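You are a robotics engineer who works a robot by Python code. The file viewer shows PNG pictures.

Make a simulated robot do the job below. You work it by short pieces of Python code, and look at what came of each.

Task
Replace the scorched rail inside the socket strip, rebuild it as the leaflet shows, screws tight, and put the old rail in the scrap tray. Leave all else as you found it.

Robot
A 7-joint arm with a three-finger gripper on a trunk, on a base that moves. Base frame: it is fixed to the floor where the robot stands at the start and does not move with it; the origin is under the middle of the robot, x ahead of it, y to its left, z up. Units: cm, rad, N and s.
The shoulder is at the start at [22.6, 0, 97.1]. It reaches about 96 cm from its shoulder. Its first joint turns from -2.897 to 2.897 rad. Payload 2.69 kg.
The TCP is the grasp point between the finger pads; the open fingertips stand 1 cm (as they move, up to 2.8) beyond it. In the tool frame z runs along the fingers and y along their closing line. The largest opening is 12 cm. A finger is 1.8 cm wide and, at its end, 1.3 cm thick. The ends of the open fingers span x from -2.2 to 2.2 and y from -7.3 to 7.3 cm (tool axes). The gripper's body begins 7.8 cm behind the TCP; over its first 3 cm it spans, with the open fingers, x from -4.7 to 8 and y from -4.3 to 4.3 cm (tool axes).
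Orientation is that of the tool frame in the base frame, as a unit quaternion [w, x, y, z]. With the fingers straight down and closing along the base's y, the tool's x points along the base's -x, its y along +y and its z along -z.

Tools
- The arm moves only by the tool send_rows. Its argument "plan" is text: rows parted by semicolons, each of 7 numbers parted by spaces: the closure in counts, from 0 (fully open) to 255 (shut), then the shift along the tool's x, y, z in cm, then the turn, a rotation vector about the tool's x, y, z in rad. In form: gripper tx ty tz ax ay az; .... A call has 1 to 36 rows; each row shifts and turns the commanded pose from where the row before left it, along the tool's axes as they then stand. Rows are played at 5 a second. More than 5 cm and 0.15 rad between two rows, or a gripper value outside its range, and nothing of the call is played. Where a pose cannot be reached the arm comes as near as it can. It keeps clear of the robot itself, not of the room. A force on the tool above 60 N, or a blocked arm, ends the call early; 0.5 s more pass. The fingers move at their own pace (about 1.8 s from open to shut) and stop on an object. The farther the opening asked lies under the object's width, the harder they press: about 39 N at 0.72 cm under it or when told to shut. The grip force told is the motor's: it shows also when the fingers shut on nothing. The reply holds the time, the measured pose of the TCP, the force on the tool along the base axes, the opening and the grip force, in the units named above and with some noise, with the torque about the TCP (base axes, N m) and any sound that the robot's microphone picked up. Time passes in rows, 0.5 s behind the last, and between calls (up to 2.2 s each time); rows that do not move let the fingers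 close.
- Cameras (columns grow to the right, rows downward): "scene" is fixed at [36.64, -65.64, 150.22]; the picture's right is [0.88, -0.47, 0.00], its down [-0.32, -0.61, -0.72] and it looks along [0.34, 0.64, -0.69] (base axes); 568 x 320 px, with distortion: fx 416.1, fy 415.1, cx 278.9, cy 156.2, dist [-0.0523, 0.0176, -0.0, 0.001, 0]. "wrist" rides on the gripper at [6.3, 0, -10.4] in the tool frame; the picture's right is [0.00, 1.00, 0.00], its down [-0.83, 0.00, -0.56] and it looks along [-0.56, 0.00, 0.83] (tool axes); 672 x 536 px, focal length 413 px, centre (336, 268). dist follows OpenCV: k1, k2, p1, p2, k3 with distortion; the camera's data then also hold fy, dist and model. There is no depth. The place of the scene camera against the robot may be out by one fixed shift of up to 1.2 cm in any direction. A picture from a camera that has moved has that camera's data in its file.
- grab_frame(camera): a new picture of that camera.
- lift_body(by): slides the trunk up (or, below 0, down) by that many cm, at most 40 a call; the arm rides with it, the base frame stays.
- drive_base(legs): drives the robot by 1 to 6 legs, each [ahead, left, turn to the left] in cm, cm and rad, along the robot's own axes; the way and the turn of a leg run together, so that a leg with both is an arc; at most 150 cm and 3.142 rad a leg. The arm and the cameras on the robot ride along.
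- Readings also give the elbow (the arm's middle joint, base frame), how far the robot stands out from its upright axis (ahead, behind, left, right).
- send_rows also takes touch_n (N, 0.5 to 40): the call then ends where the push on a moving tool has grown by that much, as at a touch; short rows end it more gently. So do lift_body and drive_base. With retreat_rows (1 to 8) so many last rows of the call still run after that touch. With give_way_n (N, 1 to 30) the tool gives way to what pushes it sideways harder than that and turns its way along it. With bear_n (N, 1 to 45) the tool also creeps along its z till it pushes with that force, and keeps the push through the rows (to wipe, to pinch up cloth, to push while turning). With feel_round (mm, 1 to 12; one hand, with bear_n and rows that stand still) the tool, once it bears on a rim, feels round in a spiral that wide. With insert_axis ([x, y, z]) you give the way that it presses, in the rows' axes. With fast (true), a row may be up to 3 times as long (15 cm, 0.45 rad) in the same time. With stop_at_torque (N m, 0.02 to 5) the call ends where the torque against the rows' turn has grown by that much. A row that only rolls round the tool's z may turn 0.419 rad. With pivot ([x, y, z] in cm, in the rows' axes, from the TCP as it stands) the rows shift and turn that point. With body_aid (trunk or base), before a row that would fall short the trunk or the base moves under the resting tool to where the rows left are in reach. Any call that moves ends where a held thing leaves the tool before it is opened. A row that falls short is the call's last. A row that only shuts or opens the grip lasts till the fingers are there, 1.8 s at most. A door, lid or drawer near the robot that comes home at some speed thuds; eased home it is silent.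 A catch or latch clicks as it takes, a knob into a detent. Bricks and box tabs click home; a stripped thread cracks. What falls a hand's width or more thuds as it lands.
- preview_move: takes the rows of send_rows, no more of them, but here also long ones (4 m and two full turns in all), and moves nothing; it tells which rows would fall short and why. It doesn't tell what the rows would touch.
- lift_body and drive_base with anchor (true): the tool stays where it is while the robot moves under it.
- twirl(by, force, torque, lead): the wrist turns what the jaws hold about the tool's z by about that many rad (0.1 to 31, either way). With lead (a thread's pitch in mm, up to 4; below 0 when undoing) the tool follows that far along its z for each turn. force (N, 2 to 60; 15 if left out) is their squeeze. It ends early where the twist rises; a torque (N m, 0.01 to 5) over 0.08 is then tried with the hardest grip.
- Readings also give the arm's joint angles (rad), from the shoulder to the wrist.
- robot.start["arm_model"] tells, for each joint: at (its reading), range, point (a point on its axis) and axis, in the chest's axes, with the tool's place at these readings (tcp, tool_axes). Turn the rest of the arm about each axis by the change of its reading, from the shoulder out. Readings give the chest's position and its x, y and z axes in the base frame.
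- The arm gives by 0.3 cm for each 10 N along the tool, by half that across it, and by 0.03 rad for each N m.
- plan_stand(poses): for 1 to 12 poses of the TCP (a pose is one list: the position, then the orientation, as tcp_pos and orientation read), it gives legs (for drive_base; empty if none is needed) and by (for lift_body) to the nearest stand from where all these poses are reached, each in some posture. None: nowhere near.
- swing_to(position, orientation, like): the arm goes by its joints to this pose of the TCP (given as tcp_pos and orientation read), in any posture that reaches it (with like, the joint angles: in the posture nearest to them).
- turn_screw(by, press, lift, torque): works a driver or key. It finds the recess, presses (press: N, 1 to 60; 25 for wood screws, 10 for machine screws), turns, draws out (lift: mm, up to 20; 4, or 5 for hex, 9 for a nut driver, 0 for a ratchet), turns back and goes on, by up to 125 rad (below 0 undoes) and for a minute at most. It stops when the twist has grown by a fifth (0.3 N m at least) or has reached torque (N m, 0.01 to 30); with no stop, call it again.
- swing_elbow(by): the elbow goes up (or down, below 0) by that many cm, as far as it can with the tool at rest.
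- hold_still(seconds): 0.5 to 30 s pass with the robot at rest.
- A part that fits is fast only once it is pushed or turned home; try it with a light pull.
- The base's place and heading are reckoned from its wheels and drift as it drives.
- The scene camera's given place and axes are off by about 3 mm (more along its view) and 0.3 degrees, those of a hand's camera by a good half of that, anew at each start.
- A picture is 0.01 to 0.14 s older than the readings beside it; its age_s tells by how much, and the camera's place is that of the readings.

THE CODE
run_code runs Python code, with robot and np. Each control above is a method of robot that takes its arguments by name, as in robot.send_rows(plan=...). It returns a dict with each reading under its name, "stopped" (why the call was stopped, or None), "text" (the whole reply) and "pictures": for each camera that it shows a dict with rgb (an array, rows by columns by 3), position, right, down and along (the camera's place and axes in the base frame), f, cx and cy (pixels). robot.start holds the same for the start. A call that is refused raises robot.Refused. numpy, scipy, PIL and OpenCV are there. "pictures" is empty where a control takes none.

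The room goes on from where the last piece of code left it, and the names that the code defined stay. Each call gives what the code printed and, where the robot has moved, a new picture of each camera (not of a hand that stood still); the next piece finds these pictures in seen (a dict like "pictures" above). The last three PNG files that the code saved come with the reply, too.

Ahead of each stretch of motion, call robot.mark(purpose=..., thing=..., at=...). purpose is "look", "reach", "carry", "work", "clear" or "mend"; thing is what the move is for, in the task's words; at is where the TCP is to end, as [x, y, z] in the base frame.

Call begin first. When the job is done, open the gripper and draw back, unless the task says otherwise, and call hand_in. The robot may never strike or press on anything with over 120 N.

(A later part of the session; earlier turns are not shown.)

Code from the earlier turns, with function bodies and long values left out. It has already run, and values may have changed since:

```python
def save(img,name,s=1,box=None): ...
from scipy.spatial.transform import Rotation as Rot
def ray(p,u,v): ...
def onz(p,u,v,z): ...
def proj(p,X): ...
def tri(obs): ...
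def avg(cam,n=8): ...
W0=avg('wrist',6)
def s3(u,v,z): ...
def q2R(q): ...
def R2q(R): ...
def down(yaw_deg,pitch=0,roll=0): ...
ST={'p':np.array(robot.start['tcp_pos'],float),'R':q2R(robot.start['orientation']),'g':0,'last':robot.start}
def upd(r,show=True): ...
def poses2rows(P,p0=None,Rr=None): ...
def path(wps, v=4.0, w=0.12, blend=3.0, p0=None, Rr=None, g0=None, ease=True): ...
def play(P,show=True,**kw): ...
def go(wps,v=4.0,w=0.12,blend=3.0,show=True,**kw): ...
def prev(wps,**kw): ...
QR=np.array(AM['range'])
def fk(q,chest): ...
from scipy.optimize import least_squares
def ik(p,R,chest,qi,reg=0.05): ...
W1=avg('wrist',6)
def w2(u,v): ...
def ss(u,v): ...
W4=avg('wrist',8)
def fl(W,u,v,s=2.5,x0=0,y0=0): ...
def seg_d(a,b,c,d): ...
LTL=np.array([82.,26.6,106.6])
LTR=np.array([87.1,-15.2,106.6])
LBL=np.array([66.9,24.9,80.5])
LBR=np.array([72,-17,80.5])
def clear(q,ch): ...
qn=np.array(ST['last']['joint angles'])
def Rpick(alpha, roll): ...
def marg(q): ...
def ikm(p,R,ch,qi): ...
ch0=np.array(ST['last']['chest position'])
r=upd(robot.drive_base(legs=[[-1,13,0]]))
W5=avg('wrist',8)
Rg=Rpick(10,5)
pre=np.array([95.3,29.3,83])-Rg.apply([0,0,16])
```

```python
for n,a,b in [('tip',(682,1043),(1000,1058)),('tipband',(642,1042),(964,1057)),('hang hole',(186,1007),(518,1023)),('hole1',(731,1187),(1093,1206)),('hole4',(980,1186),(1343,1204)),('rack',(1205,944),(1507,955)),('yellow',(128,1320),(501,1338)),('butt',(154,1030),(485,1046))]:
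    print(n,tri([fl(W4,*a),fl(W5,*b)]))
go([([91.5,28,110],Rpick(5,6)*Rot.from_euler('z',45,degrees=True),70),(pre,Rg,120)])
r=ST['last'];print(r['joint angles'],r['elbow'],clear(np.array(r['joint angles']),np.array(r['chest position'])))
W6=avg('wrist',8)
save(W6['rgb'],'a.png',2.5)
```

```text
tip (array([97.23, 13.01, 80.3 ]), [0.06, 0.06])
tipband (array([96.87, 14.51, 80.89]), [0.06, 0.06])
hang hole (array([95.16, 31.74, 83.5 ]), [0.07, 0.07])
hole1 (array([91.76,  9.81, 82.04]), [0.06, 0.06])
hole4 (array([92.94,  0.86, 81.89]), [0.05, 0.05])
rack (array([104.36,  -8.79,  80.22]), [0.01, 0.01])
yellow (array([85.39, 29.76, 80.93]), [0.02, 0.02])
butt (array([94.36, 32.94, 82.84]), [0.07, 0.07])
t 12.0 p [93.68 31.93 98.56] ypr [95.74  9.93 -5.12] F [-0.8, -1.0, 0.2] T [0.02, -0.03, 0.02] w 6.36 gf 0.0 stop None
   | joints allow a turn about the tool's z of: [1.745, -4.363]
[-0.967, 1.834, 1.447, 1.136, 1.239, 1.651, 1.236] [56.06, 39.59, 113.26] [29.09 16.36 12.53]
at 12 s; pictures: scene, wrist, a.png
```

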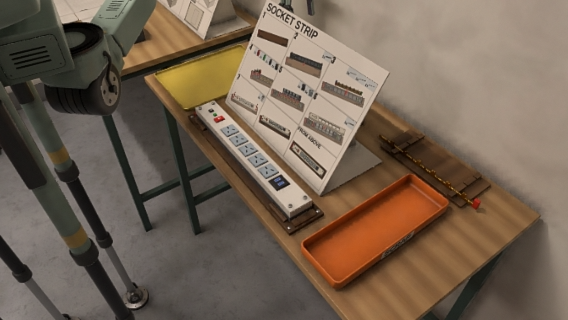

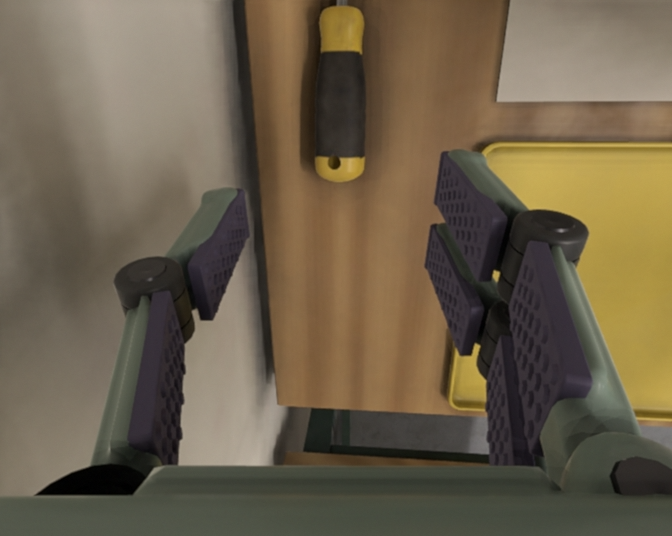

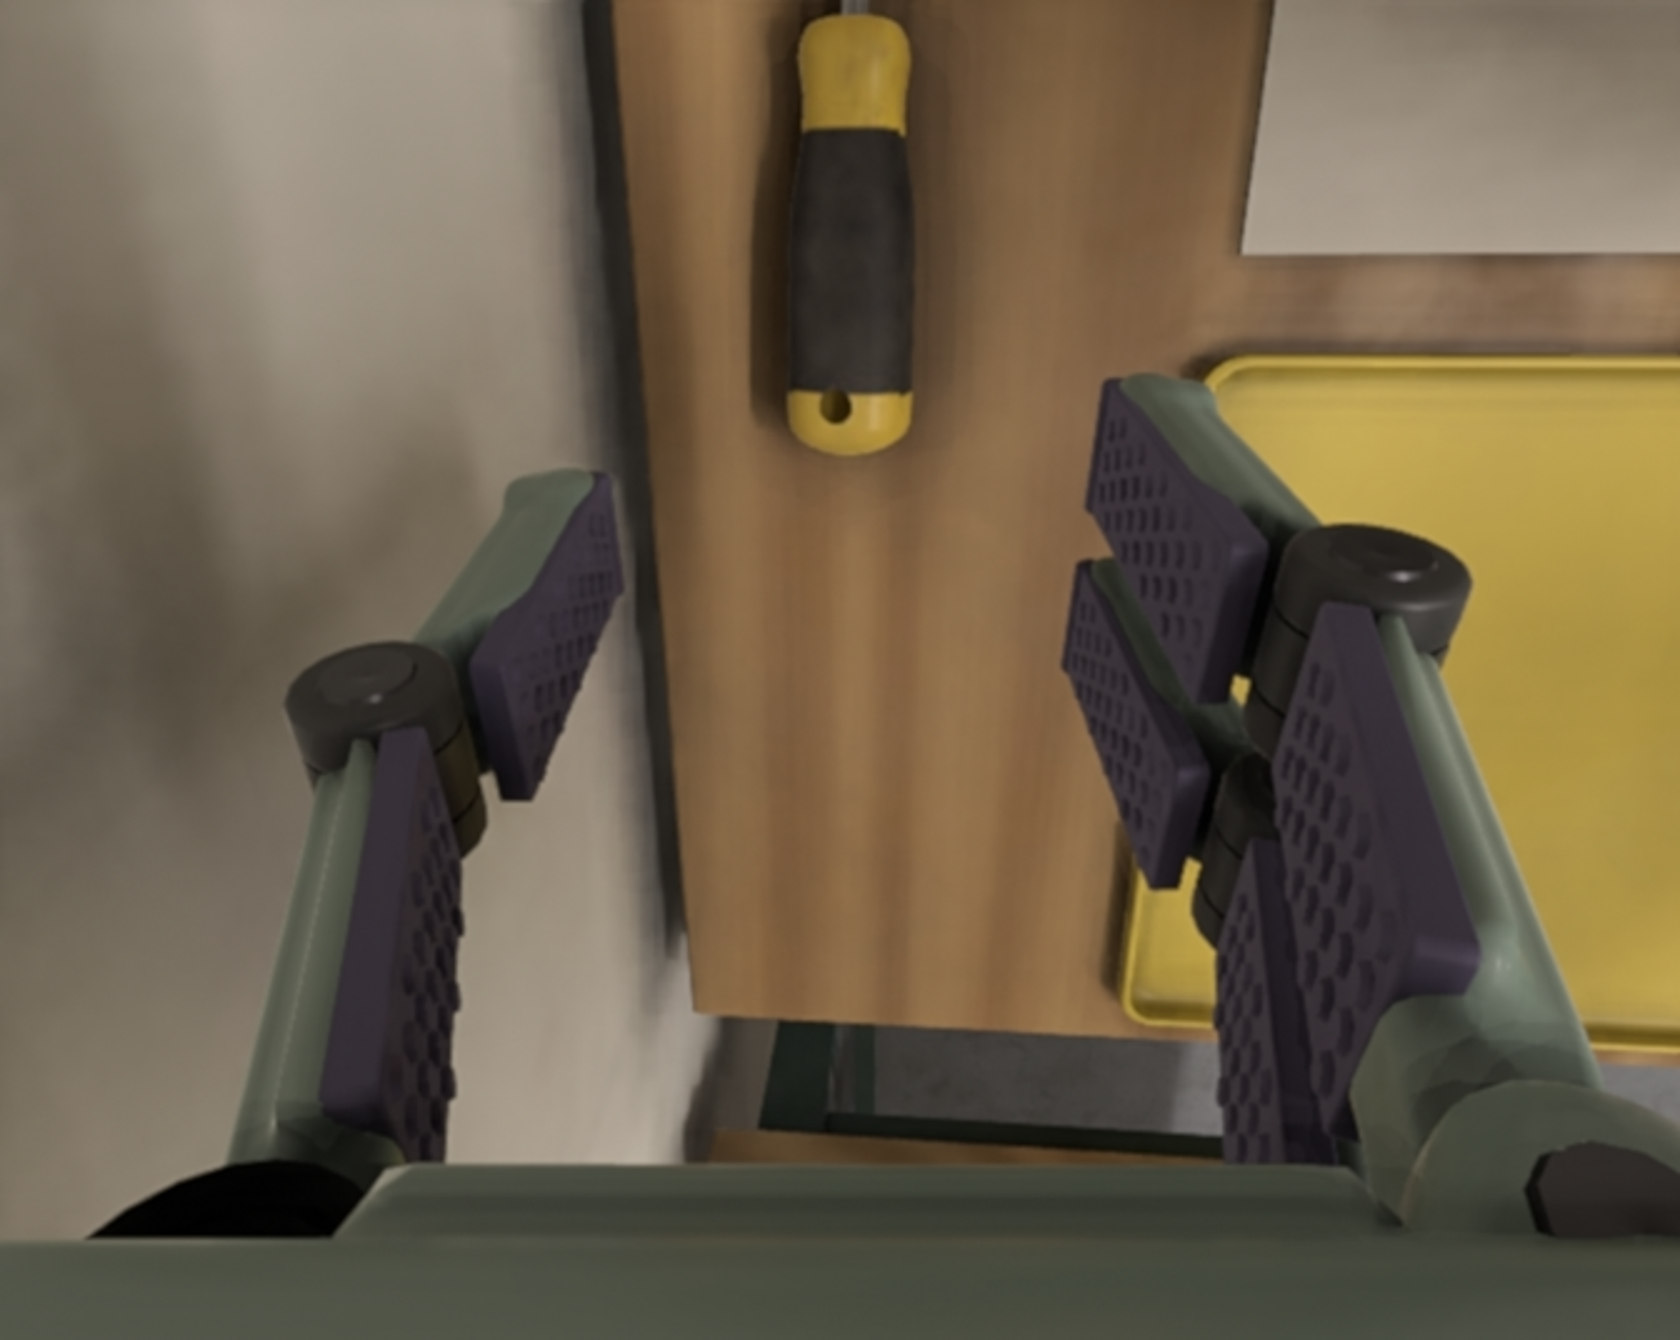

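```python
def up(W,u,v,s=2.5,x0=0,y0=0): return (W,x0+(u+.5)/s-.5,y0+(v+.5)/s-.5)
# camera in tool frame, as told
r=robot.grab_frame(camera='wrist'); print({k:v for k,v in r.items() if k not in('pictures','text')})
pw=r['pictures']['wrist']
Rt=ST['R']; 
print(Rt.inv().apply(W6['position']-ST['p']),Rt.inv().apply(W6['right']),Rt.inv().apply(W6['down']),Rt.inv().apply(W6['along']))
CT={'position':np.array([6.3,0,-10.4]),'right':np.array([0,1.,0]),'down':np.array([-0.83,0,-0.56])/np.hypot(.83,.56),'along':np.array([-0.56,0,0.83])/np.hypot(.83,.56),'f':412.9,'cx':336.,'cy':268.}
def ony(W,u,v,y):
    o,d=ray(W,u,v); return o+d*(y-o[1])/d[1]
for n,u,v,y in [('single tip +x',610,476,-3.18),('single tip -x',624,590,-3.18),('single base -x',531,798,-3.18),('single base +x',496,658,-3.18),('pair1 tip +',1103,382,3.18),('pair1 tip -',1086,505,3.18),('pair2 tip +',1077,565,3.18),('pair2 tip -',1062,663,3.18),('pair2 base -',1152,886,3.18)]:
    print(n,ony(*up(CT,u,v),y))
print('table corner',tri([fl(W5,44,924),up(W6,694,1010)]))
print('foot',tri([fl(W4,208,1331),up(W6,1241,254)]))
print('hang',tri([fl(W4,186,1007),fl(W5,518,1023),up(W6,835,406)]))
for z in (81.6,82):
  print(z,[onz(*up(W6,*a),z) for a in [(850,456),(788,400),(912,400),(790,260),(914,260),(800,50),(910,50),(855,14)]])
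```

```text
{'stopped': None, 'taken': ''}
[  6.42  -0.02 -10.42] [ 0.  1. -0.] [-0.83  0.   -0.55] [-0.55  0.    0.83]
single tip +x [ 0.57 -3.18  2.89]
single tip -x [-1.19 -3.18  2.82]
single base -x [-0.71 -3.18 -2.35]
single base +x [ 1.07 -3.18 -2.44]
pair1 tip + [2.2  3.18 1.93]
pair1 tip - [0.6  3.18 1.9 ]
pair2 tip + [-0.29  3.18  1.91]
pair2 tip - [-1.91  3.18  1.96]
pair2 base - [-1.42  3.18 -2.89]
table corner (array([98.06, 55.4 , 79.92]), [0.07, 0.07])
foot (array([85.43, 27.21, 80.36]), [0.06, 0.06])
hang (array([95.2 , 31.88, 83.29]), [0.09, 0.09, 0.09])
81.6 [array([94.71, 33.53, 81.6 ]), array([96.56, 32.26, 81.6 ]), array([93.24, 31.82, 81.6 ]), array([96.85, 28.75, 81.6 ]), array([93.7 , 28.36, 81.6 ]), array([97.08, 24.09, 81.6 ]), array([94.47, 23.8 , 81.6 ]), array([95.86, 23.22, 81.6 ])]
82 [array([94.69, 33.45, 82.  ]), array([96.51, 32.19, 82.  ]), array([93.24, 31.75, 82.  ]), array([96.8 , 28.73, 82.  ]), array([93.69, 28.35, 82.  ]), array([97.02, 24.13, 82.  ]), array([94.46, 23.85, 82.  ]), array([95.82, 23.28, 82.  ])]
at 12 s; pictures: none, as the robot has not moved
```

```python
def cnt(w): return int(round(255*(1-w/12)))
Rg=Rpick(5,2)
piv=np.array([95.33,28.55,81.65])
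tcp=piv-Rg.apply([0,0,1.6])
print(tcp)
go([(tcp-Rg.apply([0,0,4]),Rg,cnt(4.8)),(tcp,Rg,cnt(4.8))],v=3.0)
def grip(c,n=1,show=True):
    ST['g']=c
    return upd(robot.send_rows(plan='; '.join(['%d 0 0 0 0 0 0'%c]*n)),show)
r=ST['last'];print(r['elbow'],clear(np.array(r['joint angles']),np.array(r['chest position'])))
W7=avg('wrist',4)
grip(cnt(2.9))
W8=avg('wrist',6)
```

```text
[95.26 28.68 83.24]
t 13.8 p [95.11 28.59 83.32] ypr [96.    5.21 -1.92] F [-1.3, 0.1, 0.8] T [-0.02, 0.01, 0.01] w 4.77 gf 0.1 stop None
   | joints allow a turn about the tool's z of: [1.745, -4.189]
[58.85, 38.43, 106.62] [23.98  6.73 12.67]
t 14.9 p [95.17 28.6  83.41] ypr [96.    5.21 -1.92] F [-0.7, 0.5, 0.2] T [0.0, -0.02, 0.0] w 3.36 gf 18.5 stop None
   | mean force: [-0.27, 0.32, 0.04]
   | joints allow a turn about the tool's z of: [1.745, -4.189]
at 15 s; pictures: scene, wrist
```

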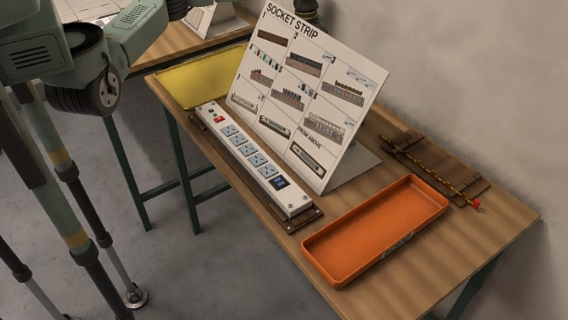

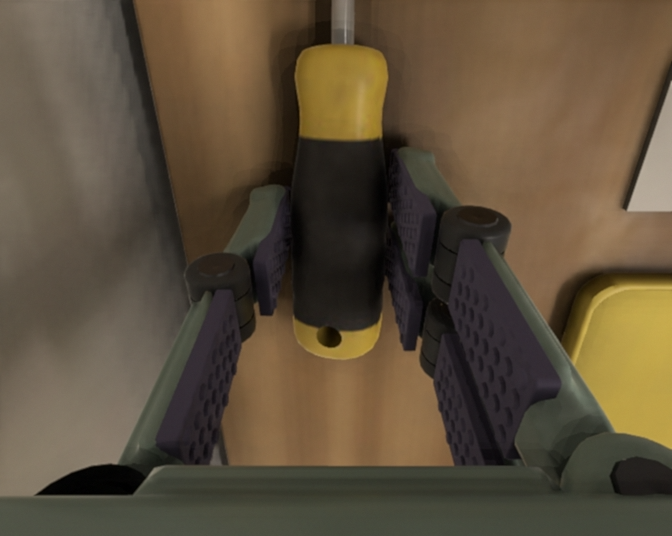

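```python
DRV_HOME=(ST['p'].copy(),ST['R'])
save(W0['rgb'],'a.png',8,(290,215,470,375))
save(W1['rgb'],'b.png',8,(290,175,470,325))
```

```text
at 15 s; pictures: a.png, b.png
```

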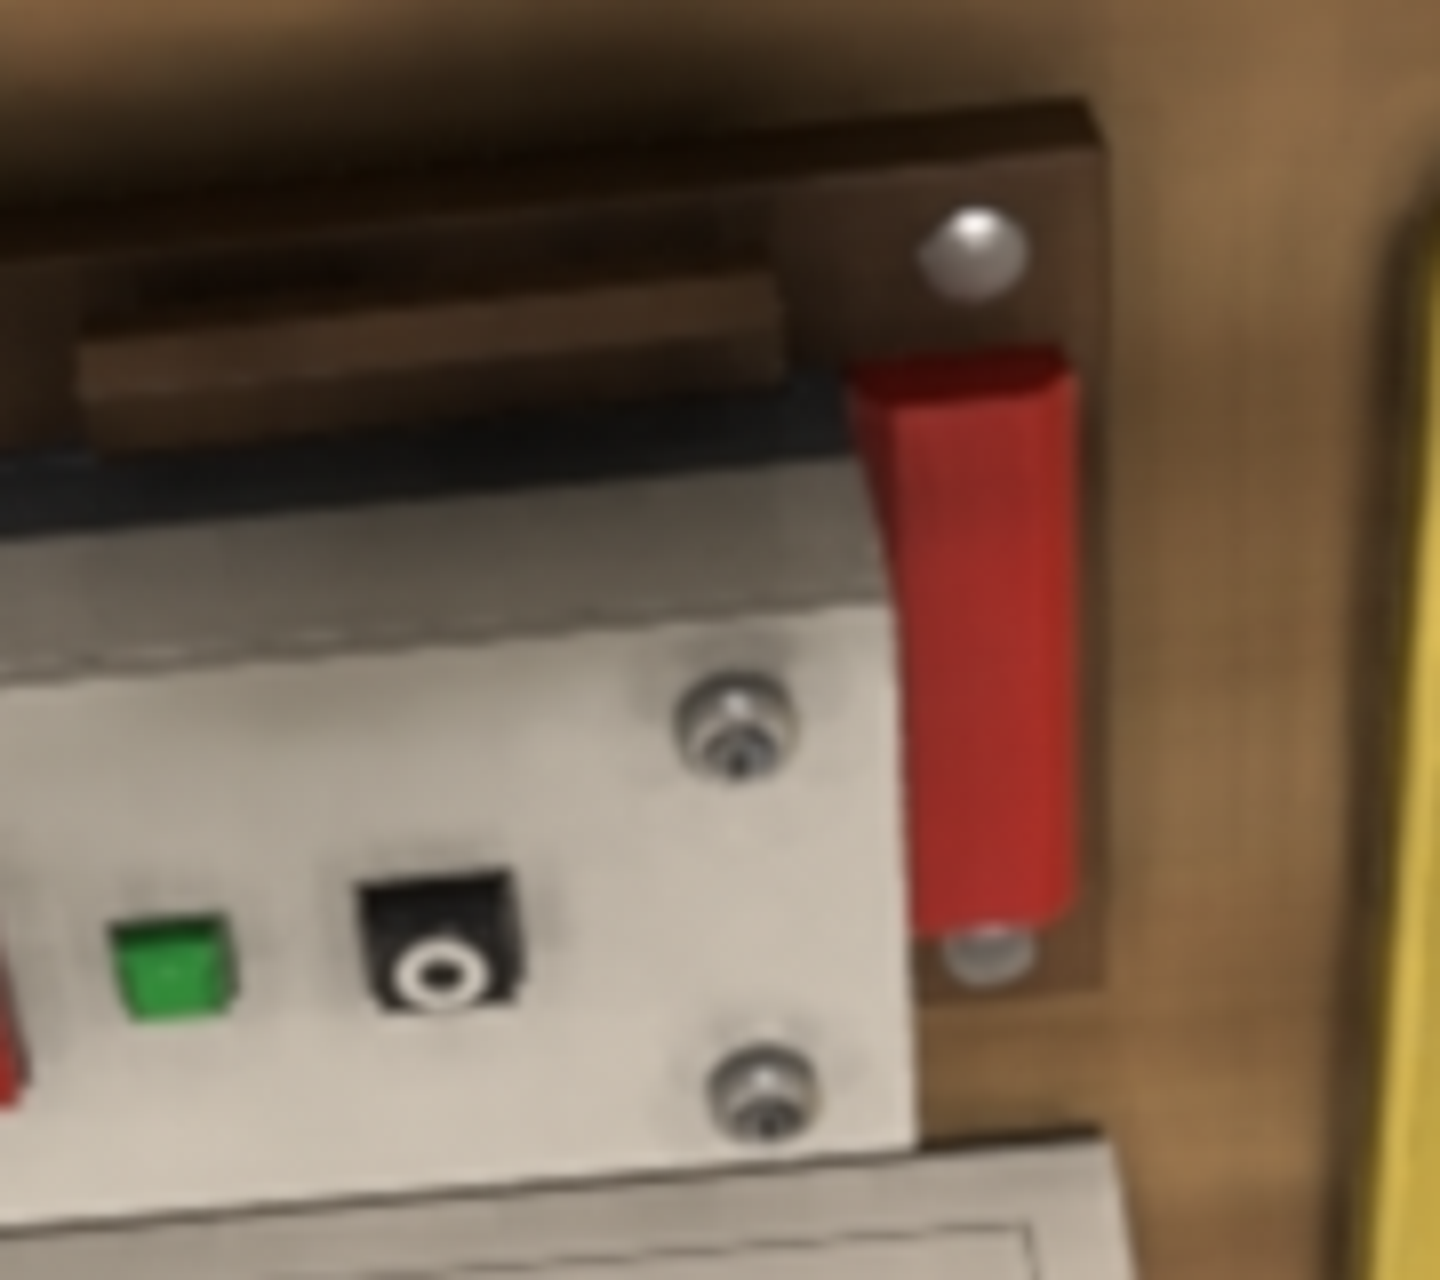

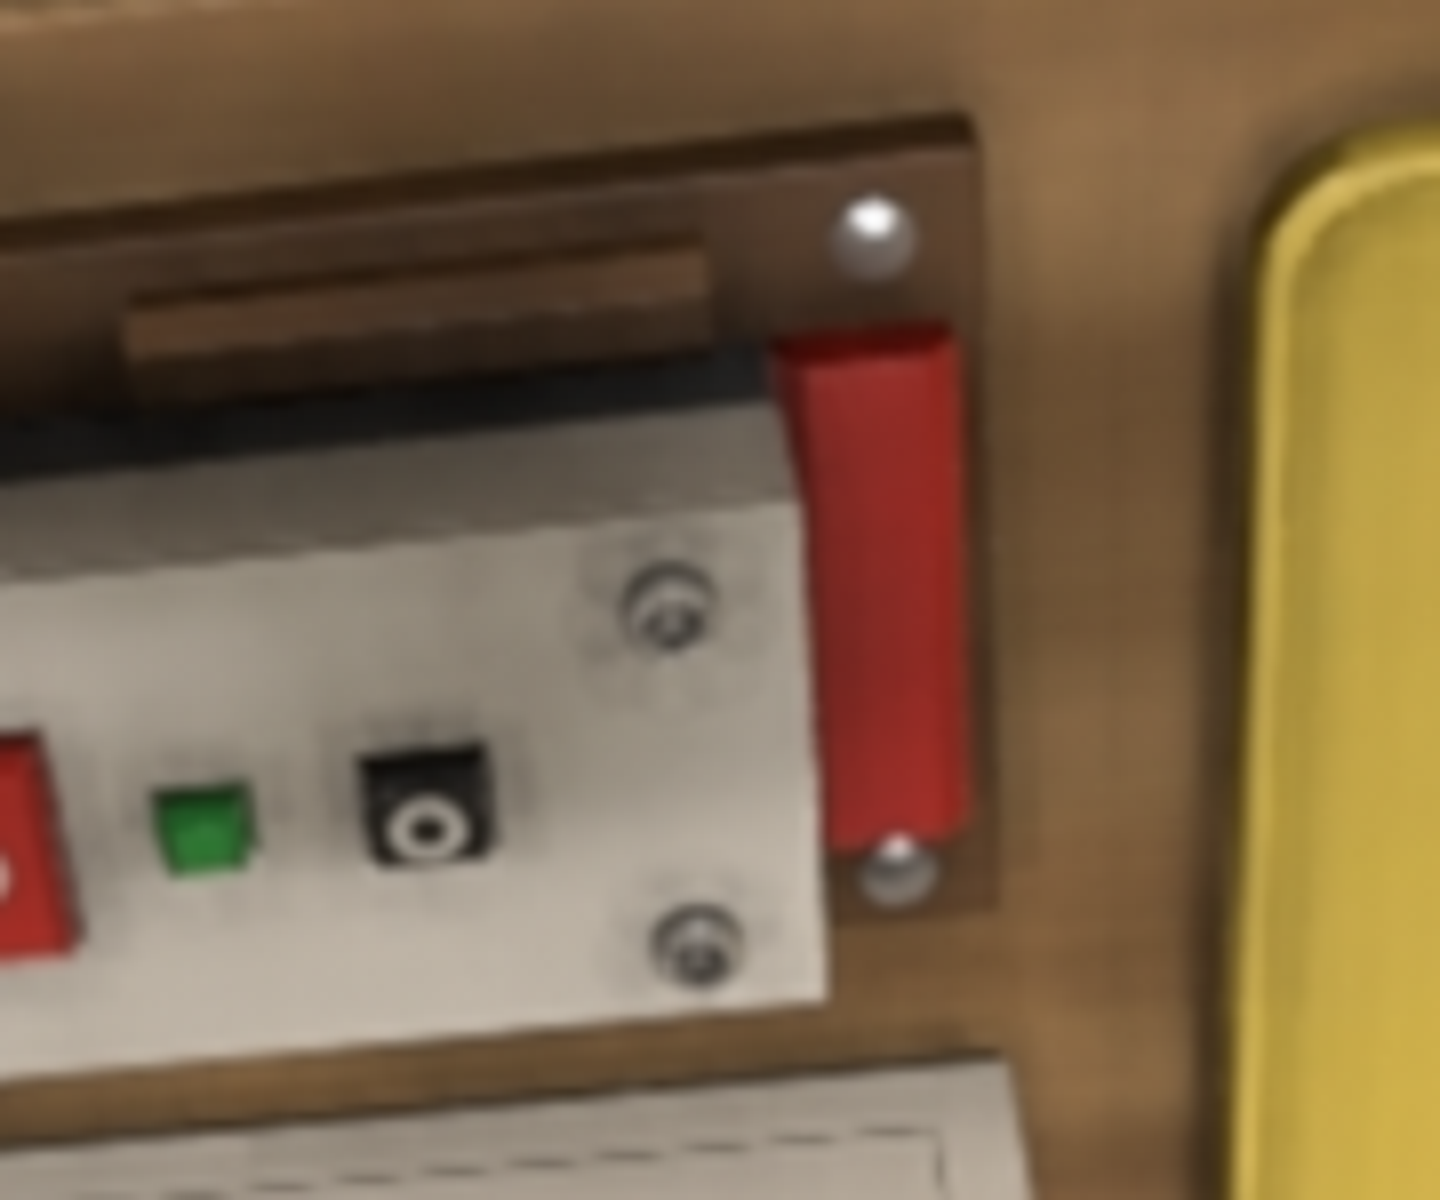

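```python
a=lambda u,v: up(W0,u,v,8,290,215); b=lambda u,v: up(W1,u,v,8,290,175)
for n,A,B in [('board top corner',(1107,146),(980,143)),('board bot corner',(1087,98),(968,113)),('board far',(1108,988),(1000,910)),('rivet',(973,254),(873,238)),('red top near out',(1040,393),(925,352)),('red top near in',(892,404),(805,363)),('red sh near out',(1078,372),(958,338)),('red far',(1078,908),(973,826)),('cover top near',(895,601),(803,497)),('cover top far',(918,1148),(828,1000)),('cover bottom near',(863,453),(780,398)),('ring',(442,974),(428,829)),('screw near',(740,757),(671,626)),('screw far',(768,1120),(700,961)),('leaflet',(1108,1140),(1006,1062))]:
    print(n,tri([a(*A),b(*B)]))
print(onz(*a(1107,146),80.8),onz(*a(1087,98),80),onz(*a(1108,988),80.8))
print([onz(*b(*p),81) for p in [(1265,300),(1235,1100)]])
```

```text
board top corner (array([54.61, 23.02, 81.85]), [0.02, 0.02])
board bot corner (array([54.77, 23.08, 80.79]), [0.02, 0.02])
board far (array([63.62, 24.28, 81.32]), [0.01, 0.01])
rivet (array([55.56, 22.13, 81.83]), [0.02, 0.02])
red top near out (array([56.35, 22.6 , 82.55]), [0.01, 0.01])
red top near in (array([56.53, 21.52, 82.44]), [0.02, 0.02])
red sh near out (array([56.38, 22.95, 82.2 ]), [0.01, 0.01])
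red far (array([62.1 , 23.72, 81.92]), [0.03, 0.03])
cover top near (array([56.53, 21.22, 84.94]), [0.03, 0.03])
cover top far (array([62.23, 21.95, 84.63]), [0.01, 0.01])
cover bottom near (array([56.58, 21.23, 83.02]), [0.02, 0.02])
ring (array([59.85, 18.08, 85.18]), [0.0, 0.0])
screw near (array([57.47, 20.12, 85.51]), [0.0, 0.0])
screw far (array([61.28, 20.62, 85.26]), [0.0, 0.0])
leaflet (array([66.25, 24.74, 80.65]), [0.01, 0.01])
[55.2  23.27 80.8 ] [55.2  23.26 80.  ] [64.11 24.43 80.8 ]
[array([56.57, 26.1 , 81.  ]), array([66.5, 27.3, 81. ])]
at 15 s; pictures: none, as the robot has not moved
```

```python
Rh=DRV_HOME[1]; ph=DRV_HOME[0]
Pt=Rh.inv().apply(np.array([95.2,28.5,81.7])-ph); Tt=Rh.inv().apply(np.array([97.0,13.0,80.45])-ph)
Pt[1]=0;Tt[1]=0
L=np.linalg.norm(Tt-Pt); mis=np.degrees(np.arctan2(Tt[0]-Pt[0],Tt[2]-Pt[2])); print(Pt,Tt,L,mis)
YAW=7.3
U=np.array([np.cos(np.radians(YAW)),np.sin(np.radians(YAW)),0]); V=np.array([-U[1],U[0],0]); Z=np.array([0,0,1.])
def Rl(alpha,roll=0): return Rot.from_euler('z',YAW,degrees=True)*Rot.from_euler('y',-roll,degrees=True)*Rot.from_euler('x',-alpha,degrees=True)*down(90)
C=np.array([59.7,23.85,80.5])
eps0=36; lean0=-(mis-(90-eps0)); Rs=Rl(lean0)
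hover=C+1.2*V+4.5*Z-Rs.apply(Tt); print(lean0,hover)
wps=[(ph+[-0.5,1,5],Rh),([90,46,93],Rl(0)),([64,46.5,97],Rl(lean0*0.7)),(hover,Rs)]
prev(wps+[(hover-4.5*Z,Rs)],blend=5)
```

```text
[-0.05  0.    1.71] [15.37  0.    4.38] 15.653941873727907 80.19134449731239
-26.191344497312386 [58.04 36.81 95.71]
18 rows
every row is in reach
at 15 s; pictures: scene, wrist
```

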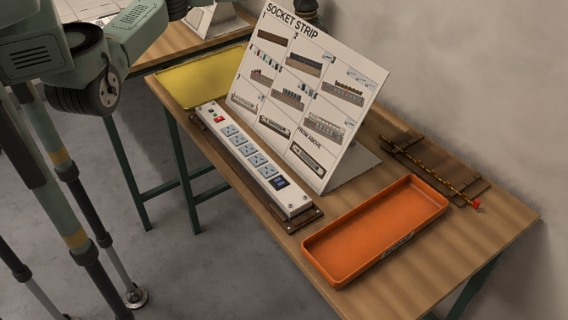

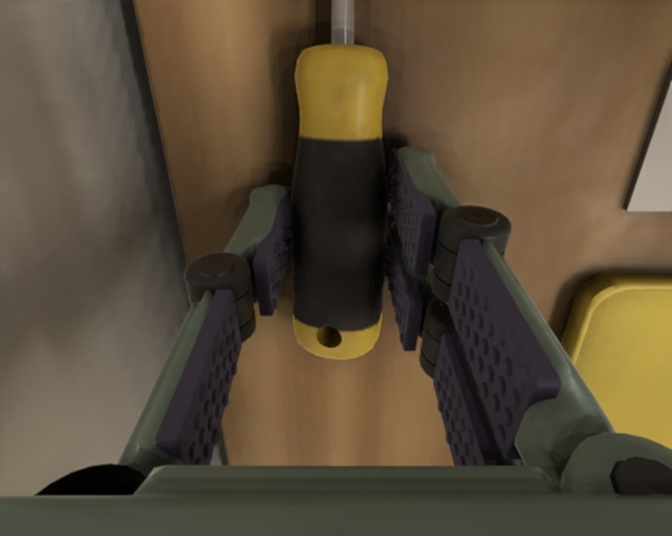

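```python
robot.mark(purpose='carry',thing='screwdriver',at=list(np.round(hover,1)))
go(wps,blend=5)
r=ST['last'];print(r['joint angles'],r['elbow'])
S1=avg('scene',8); W9=avg('wrist',4)
tipw=ST['p']+ST['R'].apply(Tt); print(tipw,proj(S1,tipw))
save(S1['rgb'],'a.png',9,(120,20,260,135))
```

```text
t 18.7 p [57.94 36.45 95.62] ypr [ 97.53 -26.57   0.22] F [-0.4, 0.2, -0.9] T [0.02, -0.01, -0.03] w 3.36 gf 18.2 stop None
   | joints allow a turn about the tool's z of: [2.094, -0.175]
[-1.806, 1.941, 1.237, 2.429, 1.408, 1.827, 0.801] [29.24, 46.23, 117.62]
[59.47 24.76 84.83] [195.66  98.57]
at 19 s; pictures: scene, wrist, a.png
```

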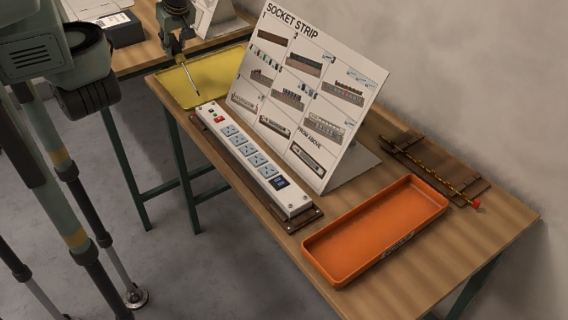

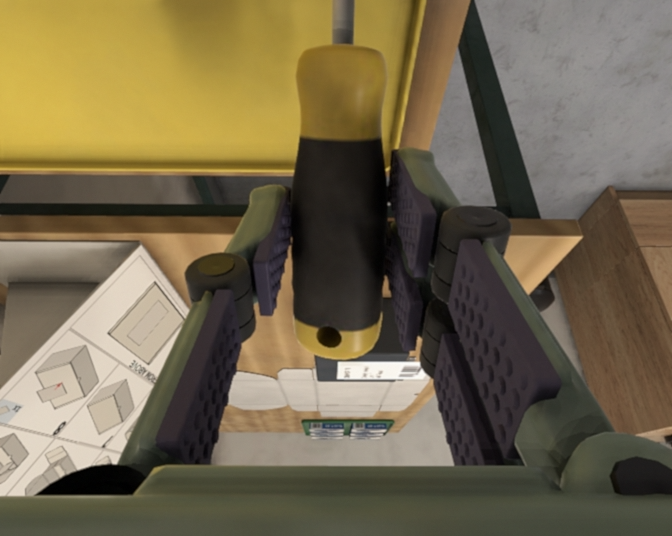

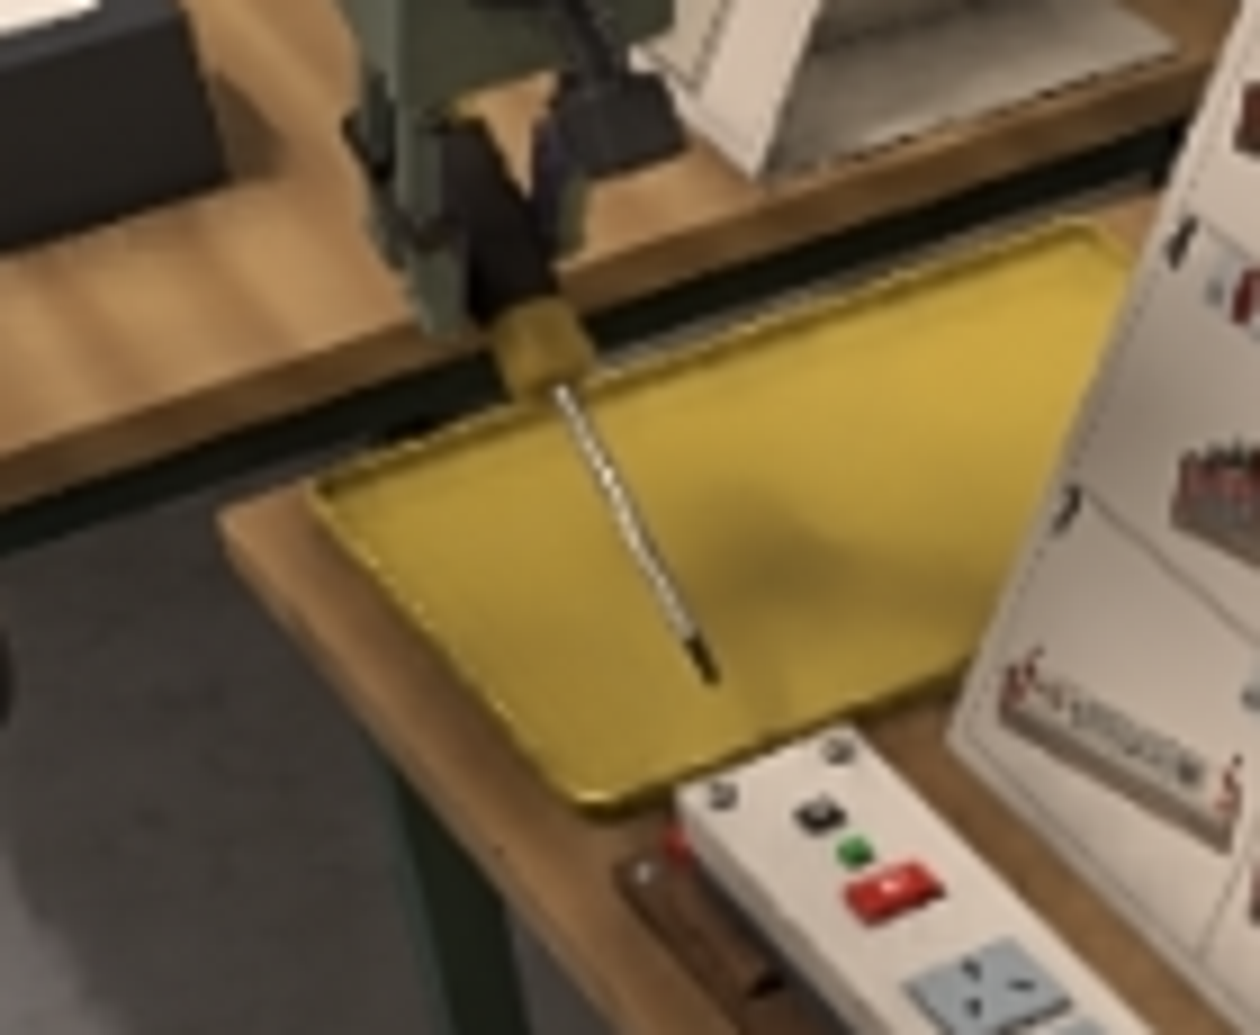

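```python
sn=onz(*a(740,757),84.5); sf=onz(*a(768,1120),84.5); print(sn,sf,onz(*b(671,626),84.5),onz(*b(700,961),84.5))
o1=np.array([199.8,108.1])-proj(S1,sn); o2=np.array([212.8,102.9])-proj(S1,sf); print(o1,o2)
off=(o1+o2)/2
print('tip resid',np.array([198.7,95.8])-off-proj(S1,tipw))
for d in (U,V,Z): print(proj(S1,tipw+d)-proj(S1,tipw))
perp=ST['R'].apply([0,0,1]); print('per cm along tool z',proj(S1,tipw+perp)-proj(S1,tipw))
neck=ST['p']+ST['R'].apply(Pt+(Tt-Pt)*5.6/15.65); print('neck resid',np.array([558/9+119.55,385/9+19.55])-off-proj(S1,neck))
```

```text
[58.3  20.27 84.5 ] [62.06 20.75 84.5 ] [58.09 20.23 84.5 ] [61.86 20.72 84.5 ]
[ 2.39 -1.74] [ 2.49 -1.87]
tip resid [ 0.6  -0.97]
[ 3.35 -1.28]
[-1.7  -1.79]
[-0.51 -3.07]
per cm along tool z [-0.32  1.92]
neck resid [ 0.21 -2.02]
at 19 s; pictures: none, as the robot has not moved
```

```python
def arcpose(eps,lean,C,L=L,Pt=Pt):
    R=Rl(lean); e=np.radians(eps)
    return (C+L*(np.cos(e)*V+np.sin(e)*Z)-R.apply(Pt),R)
Cc=np.array([59.7,23.85,80.35])
st=arcpose(eps0,lean0,Cc+0.6*V)
robot.mark(purpose='work',thing='screwdriver (swing it in line with the fingers)',at=list(np.round(arcpose(88,0,Cc)[0],1)))
wps=[(st[0]+[0,0,0.0],st[1])]
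for s in np.linspace(0,1,9)[:5]:
    wps.append(arcpose(eps0+s*(82-eps0),lean0*(1-s),Cc+0.1*V))
go(wps,v=1.3,w=0.05,blend=0.5)
```

```text
t 21.0 p [58.68 31.68 95.7 ] ypr [ 97.14 -13.9   -0.3 ] F [-1.7, 7.2, 7.3] T [0.37, 0.09, 0.01] w 3.19 gf 14.7 stop None
   | joints allow a turn about the tool's z of: [2.269, -0.524]
at 21 s; pictures: scene, wrist
```

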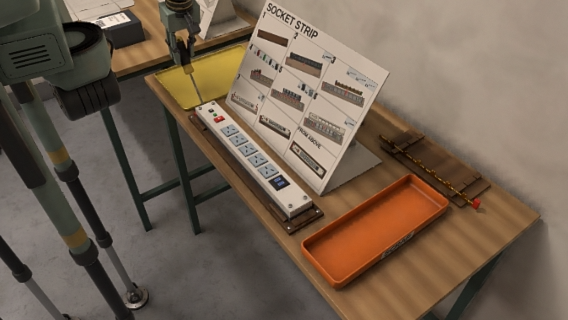

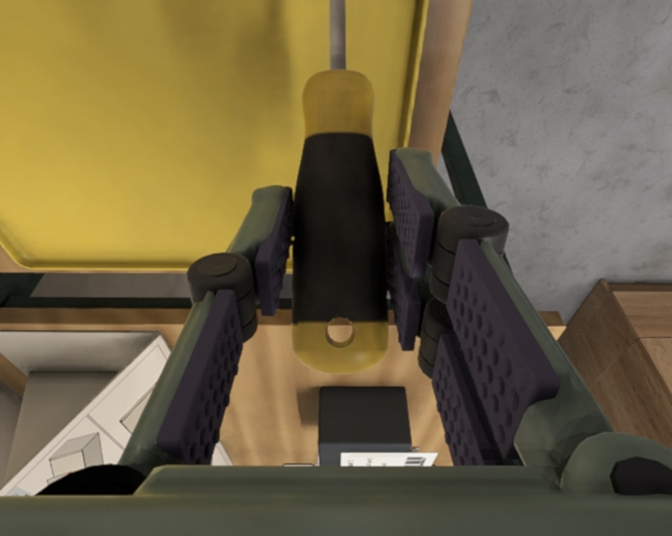

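```python
wps=[]
for s in np.linspace(0,1,9)[5:]:
    wps.append(arcpose(eps0+s*(82-eps0),lean0*(1-s),Cc+0.1*V+0.1*Z))
print(wps[-1][0])
go(wps,v=1.3,w=0.05,blend=0.5)
L_=[robot.grab_frame(camera='wrist')['pictures']['wrist'] for i in range(8)]
print(np.array([np.r_[l['position'],l['along']*100,l['right']*100] for l in L_]))
W10=avg('wrist',6)
save(W10['rgb'],'a.png',4,(186,0,486,300))
```

```text
[59.42 26.06 97.66]
t 22.8 p [59.55 26.07 98.38] ypr [97.54  0.42 -0.22] F [-0.7, 3.8, 21.5] T [0.28, 0.05, -0.04] w 3.16 gf 14.0 stop None
   | joints allow a turn about the tool's z of: [2.443, -0.698]
[[ 60.41  20.   108.8   -7.34  54.5  -83.53 -99.08 -13.47  -0.08]
 [ 60.41  20.   108.8   -7.34  54.5  -83.53 -99.08 -13.47  -0.08]
 [ 60.41  20.   108.8   -7.34  54.5  -83.53 -99.08 -13.47  -0.08]
 [ 60.41  20.   108.8   -7.34  54.5  -83.53 -99.08 -13.47  -0.08]
 [ 60.41  20.   108.8   -7.34  54.5  -83.53 -99.08 -13.47  -0.08]
 [ 60.41  20.   108.8   -7.34  54.5  -83.53 -99.08 -13.47  -0.08]
 [ 60.41  20.   108.8   -7.34  54.5  -83.53 -99.08 -13.47  -0.08]
 [ 60.41  20.   108.8   -7.34  54.5  -83.53 -99.08 -13.47  -0.08]]
at 23 s; pictures: scene, wrist, a.png
```

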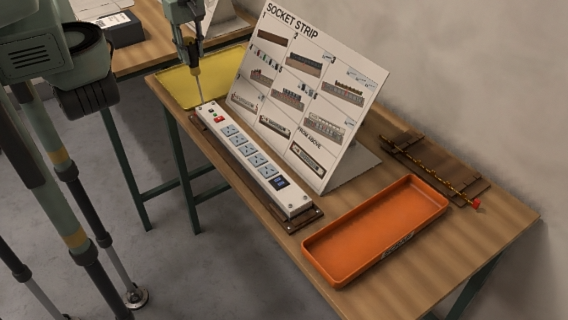

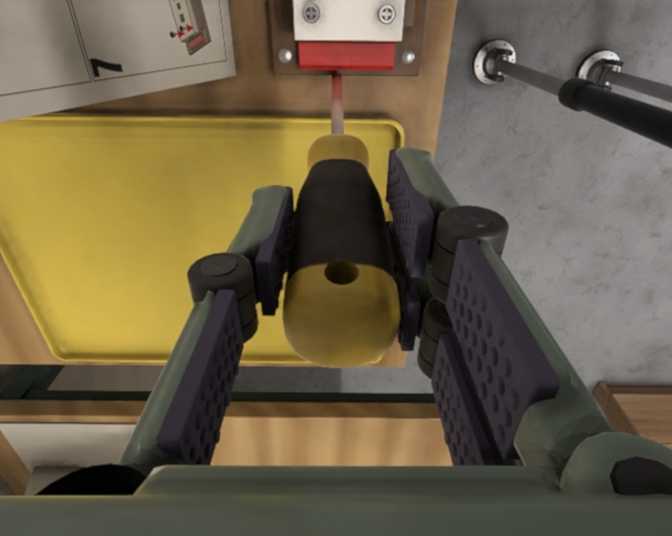

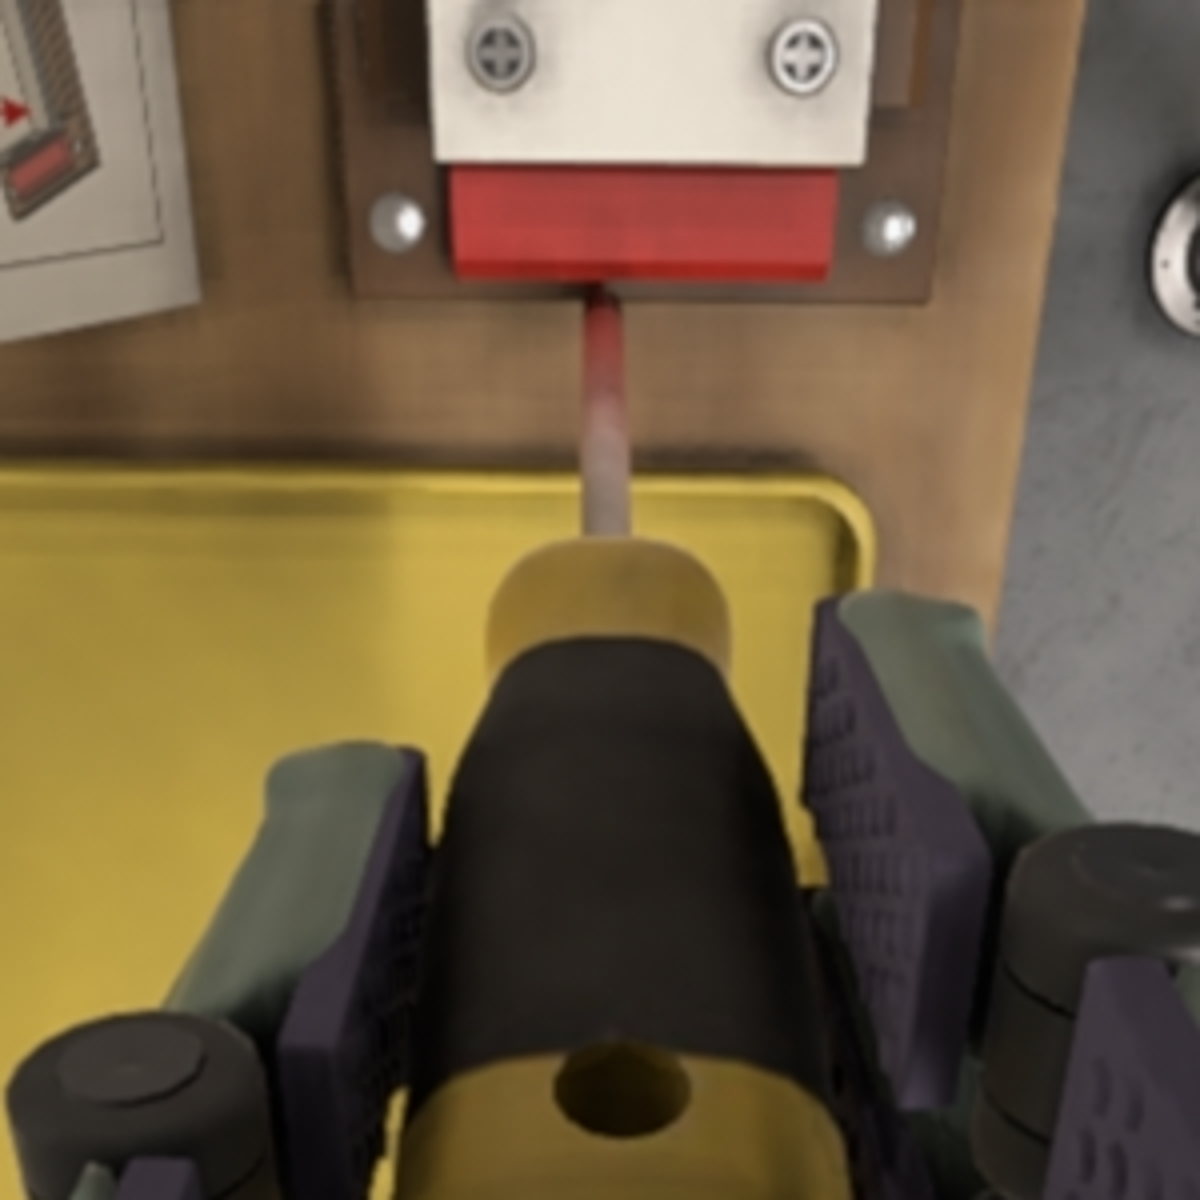

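```python
print(W10['position'],Rot.from_matrix(np.array([W10['right'],W10['down'],W10['along']])).as_quat())
Rt=ST['R'];print(Rt.inv().apply(W10['along']),Rt.inv().apply(W10['position']-ST['p']))
c=lambda u,v: up(W10,u,v,4,186,0)
for n,A,B,Cc_ in [('board top corner',(1107,146),(980,143),(928,301)),('board far',(1108,988),(1000,910),(353,296)),('rivet',(973,254),(873,238),(889,227)),('cover top near',(895,601),(803,497),(864,165)),('cover top far',(918,1148),(828,1000),(437,161)),('screw near',(740,757),(671,626),(801,57)),('screw far',(768,1120),(700,961),(499,54)),('leaflet',(1108,1140),(1006,1062),(200,302))]:
    print(n,tri([a(*A),b(*B),c(*Cc_)]))
save(W9['rgb'],'a.png',3,(236,0,436,400))
save(W10['rgb'],'b.png',3,(236,0,436,400))
save(W6['rgb'],'c.png',6,(290,0,390,200))
```

```text
[ 60.41  20.   108.8 ] [-0.06  0.96  0.29  0.02]
[-0.56  0.    0.83] [  6.21  -0.1  -10.37]
board top corner (array([54.95, 23.22, 81.16]), [0.06, 0.07, 0.1])
board far (array([63.66, 24.34, 81.26]), [0.05, 0.03, 0.08])
rivet (array([55.81, 22.28, 81.36]), [0.08, 0.05, 0.11])
cover top near (array([56.82, 21.35, 84.49]), [0.08, 0.05, 0.11])
cover top far (array([62.29, 22.03, 84.56]), [0.07, 0.06, 0.12])
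screw near (array([57.9 , 20.27, 84.9 ]), [0.08, 0.09, 0.13])
screw far (array([61.6 , 20.74, 84.9 ]), [0.07, 0.07, 0.13])
leaflet (array([66.07, 24.76, 80.84]), [0.09, 0.05, 0.14])
at 23 s; pictures: a.png, b.png, c.png
```

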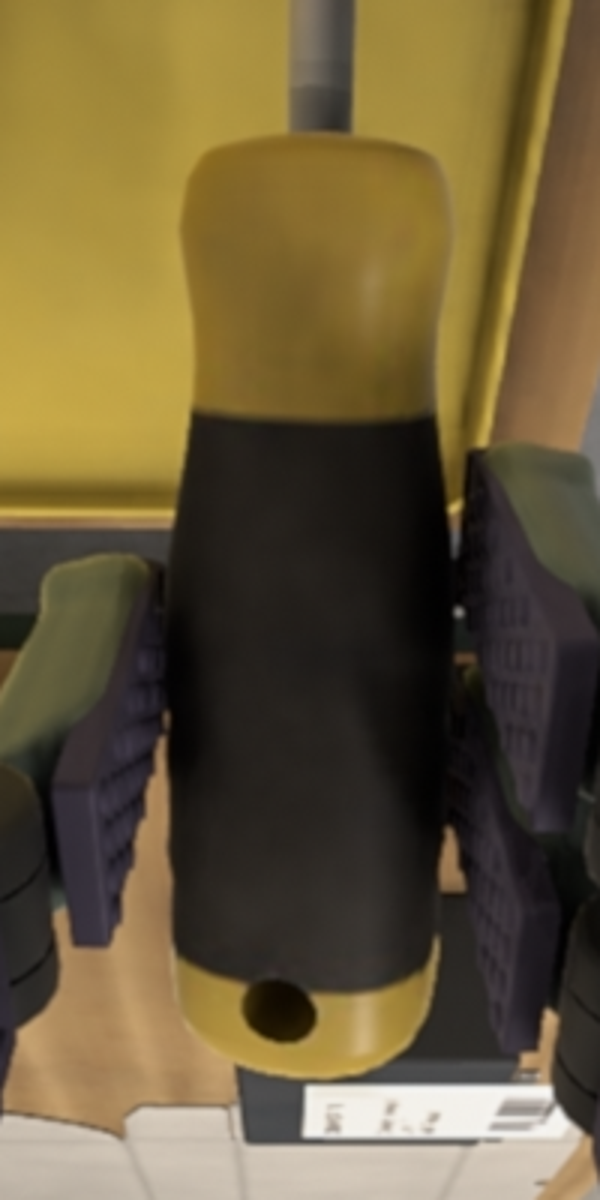

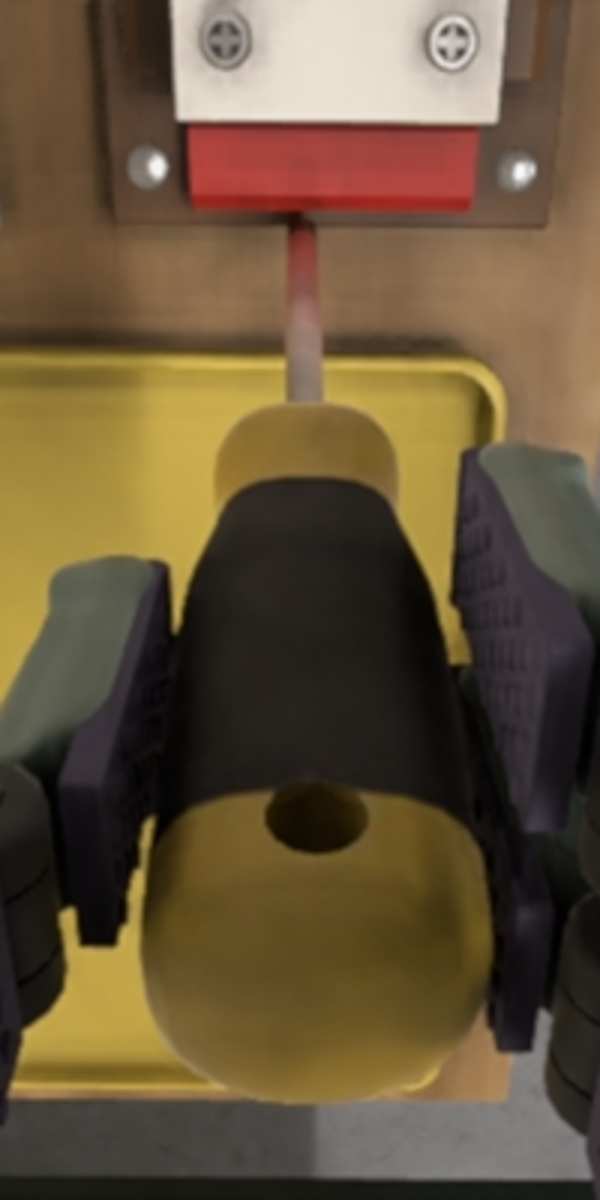

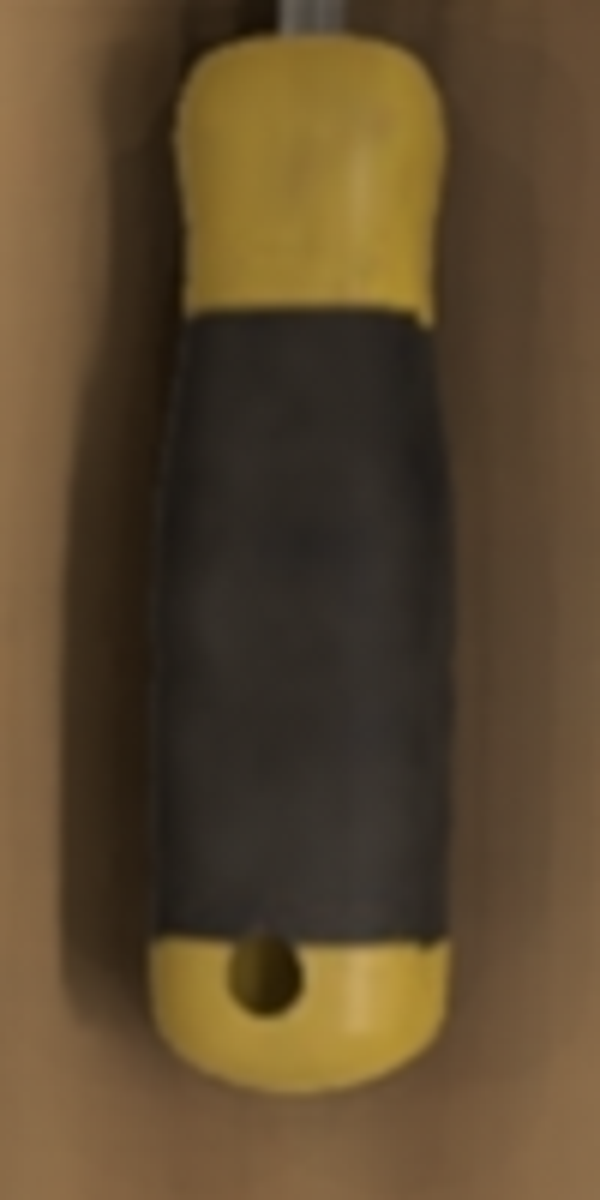

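```python
def tool_ray(v):
    o,d=ray(CT,336,v); return o[[0,2]],d[[0,2]]
# s along the driver from W6 (driver lying)
ax_b=np.array([94.7,33.5,82.0]); ax_t=np.array([97.0,13.0,80.6]); dd=(ax_t-ax_b)/np.linalg.norm(ax_t-ax_b)
def s_of(W,u,v,h):
    o,d=ray(W,u,v); n=np.cross(np.cross(dd,Z),dd); n/=np.linalg.norm(n)
    X=o+d*((ax_b+n*h-o)@n)/(d@n); return (X-ax_b)@dd
for n,u,v,h in [('butt',340,182,0.2),('hole',334,162,1.5),('rear',340,156.3,1.55),('front',341,51,1.27),('end',342,5.5,0.5)]: print(n,s_of(W6,u,v,h))
print('tip',s_of(*fl(W5,1000,1058),0),s_of(*fl(W4,682,1043),0),'butt',s_of(*fl(W5,485,1046),0.3), 'rear',s_of(*fl(W5,524,1050),1.55))
prof=np.array([(0,0.01),(0.12,0.55),(0.45,1.1),(1.0,1.43),(1.7,1.55),(3,1.6),(5,1.6),(6.5,1.5),(8.1,1.27),(9,1.27),(9.8,1.33),(10.3,1.15),(10.6,0.6)])
def rows_of(x,z,th,Ltip=20.65):
    # (x,z): axis point at s=5 ; th: angle from tool z toward +x
    e=np.array([np.sin(th),0,np.cos(th)]); n=np.array([np.cos(th),0,-np.sin(th)]); o=np.array([x,0,z])
    P=lambda s,h: proj(CT,o+(s-5)*e+h*n)[1]
    return dict(rear=P(1.75,1.55),black=min(P(s,h) for s,h in prof if 1.7<=s<=8.1),knob=min(P(s,h) for s,h in prof),butt=max(max(P(s,-h),P(s,h)) for s,h in prof),tip=P(Ltip,0),tipxz=(o+(Ltip-5)*e)[[0,2]],wid=3.15*412.9/((o+(1.7-5)*e-CT['position'])@CT['along']))
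def fitdrv(obs,x0):
    def f(p):
        r=rows_of(*p); out=[]
        for k,v in obs.items(): out.append((r['tipxz'][1]-v)*10 if k=='tipz' else r[k]-v)
        return out
    s=least_squares(f,x0); r=rows_of(*s.x); print('x,z',s.x[:2],'deg',np.degrees(s.x[2]),'res',s.fun,'tip',r['tipxz']); return s.x
print(rows_of(-0.05,1.71,np.radians(80.2)))
fitdrv(dict(rear=330,black=140,knob=44,butt=359,wid=88),[0,1.7,1.4])
fitdrv(dict(rear=263,black=159,knob=134,butt=367,tip=71,wid=114),[0,1.7,.2])
fitdrv(dict(rear=263,black=159,knob=134,butt=367,tip=71,tipz=98.38-81.2),[0,1.7,.2])
```

```text
butt 0.0874615490340159
hole 1.5124416603680864
rear 1.87331053912015
front 7.81844813777912
end 10.294100564780177
tip 20.636802949688224 20.73300023586934 butt 0.3066355436096109 rear 2.1140660413569314
{'rear': np.float64(331.8965657832176), 'black': np.float64(126.83072440122814), 'knob': np.float64(23.231671436308716), 'butt': np.float64(356.327679209462), 'tip': np.float64(-640.5010003282786), 'tipxz': array([15.37,  4.37]), 'wid': np.float64(87.03705827954141)}
x,z [-0.59  2.25] deg 77.77552065324262 res [ 3.09 -1.81  0.15 -1.2  -4.45] tip [14.71  5.57]
x,z [-0.59  1.89] deg 9.386950653588334 res [ 2.64 -3.98 -2.26  0.11  3.35 -2.29] tip [ 1.97 17.33]
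x,z [-0.63  1.96] deg 9.59853886478865 res [ 3.16 -3.64 -2.06 -0.32  2.94  2.06] tip [ 1.98 17.39]
at 23 s; pictures: none, as the robot has not moved
```

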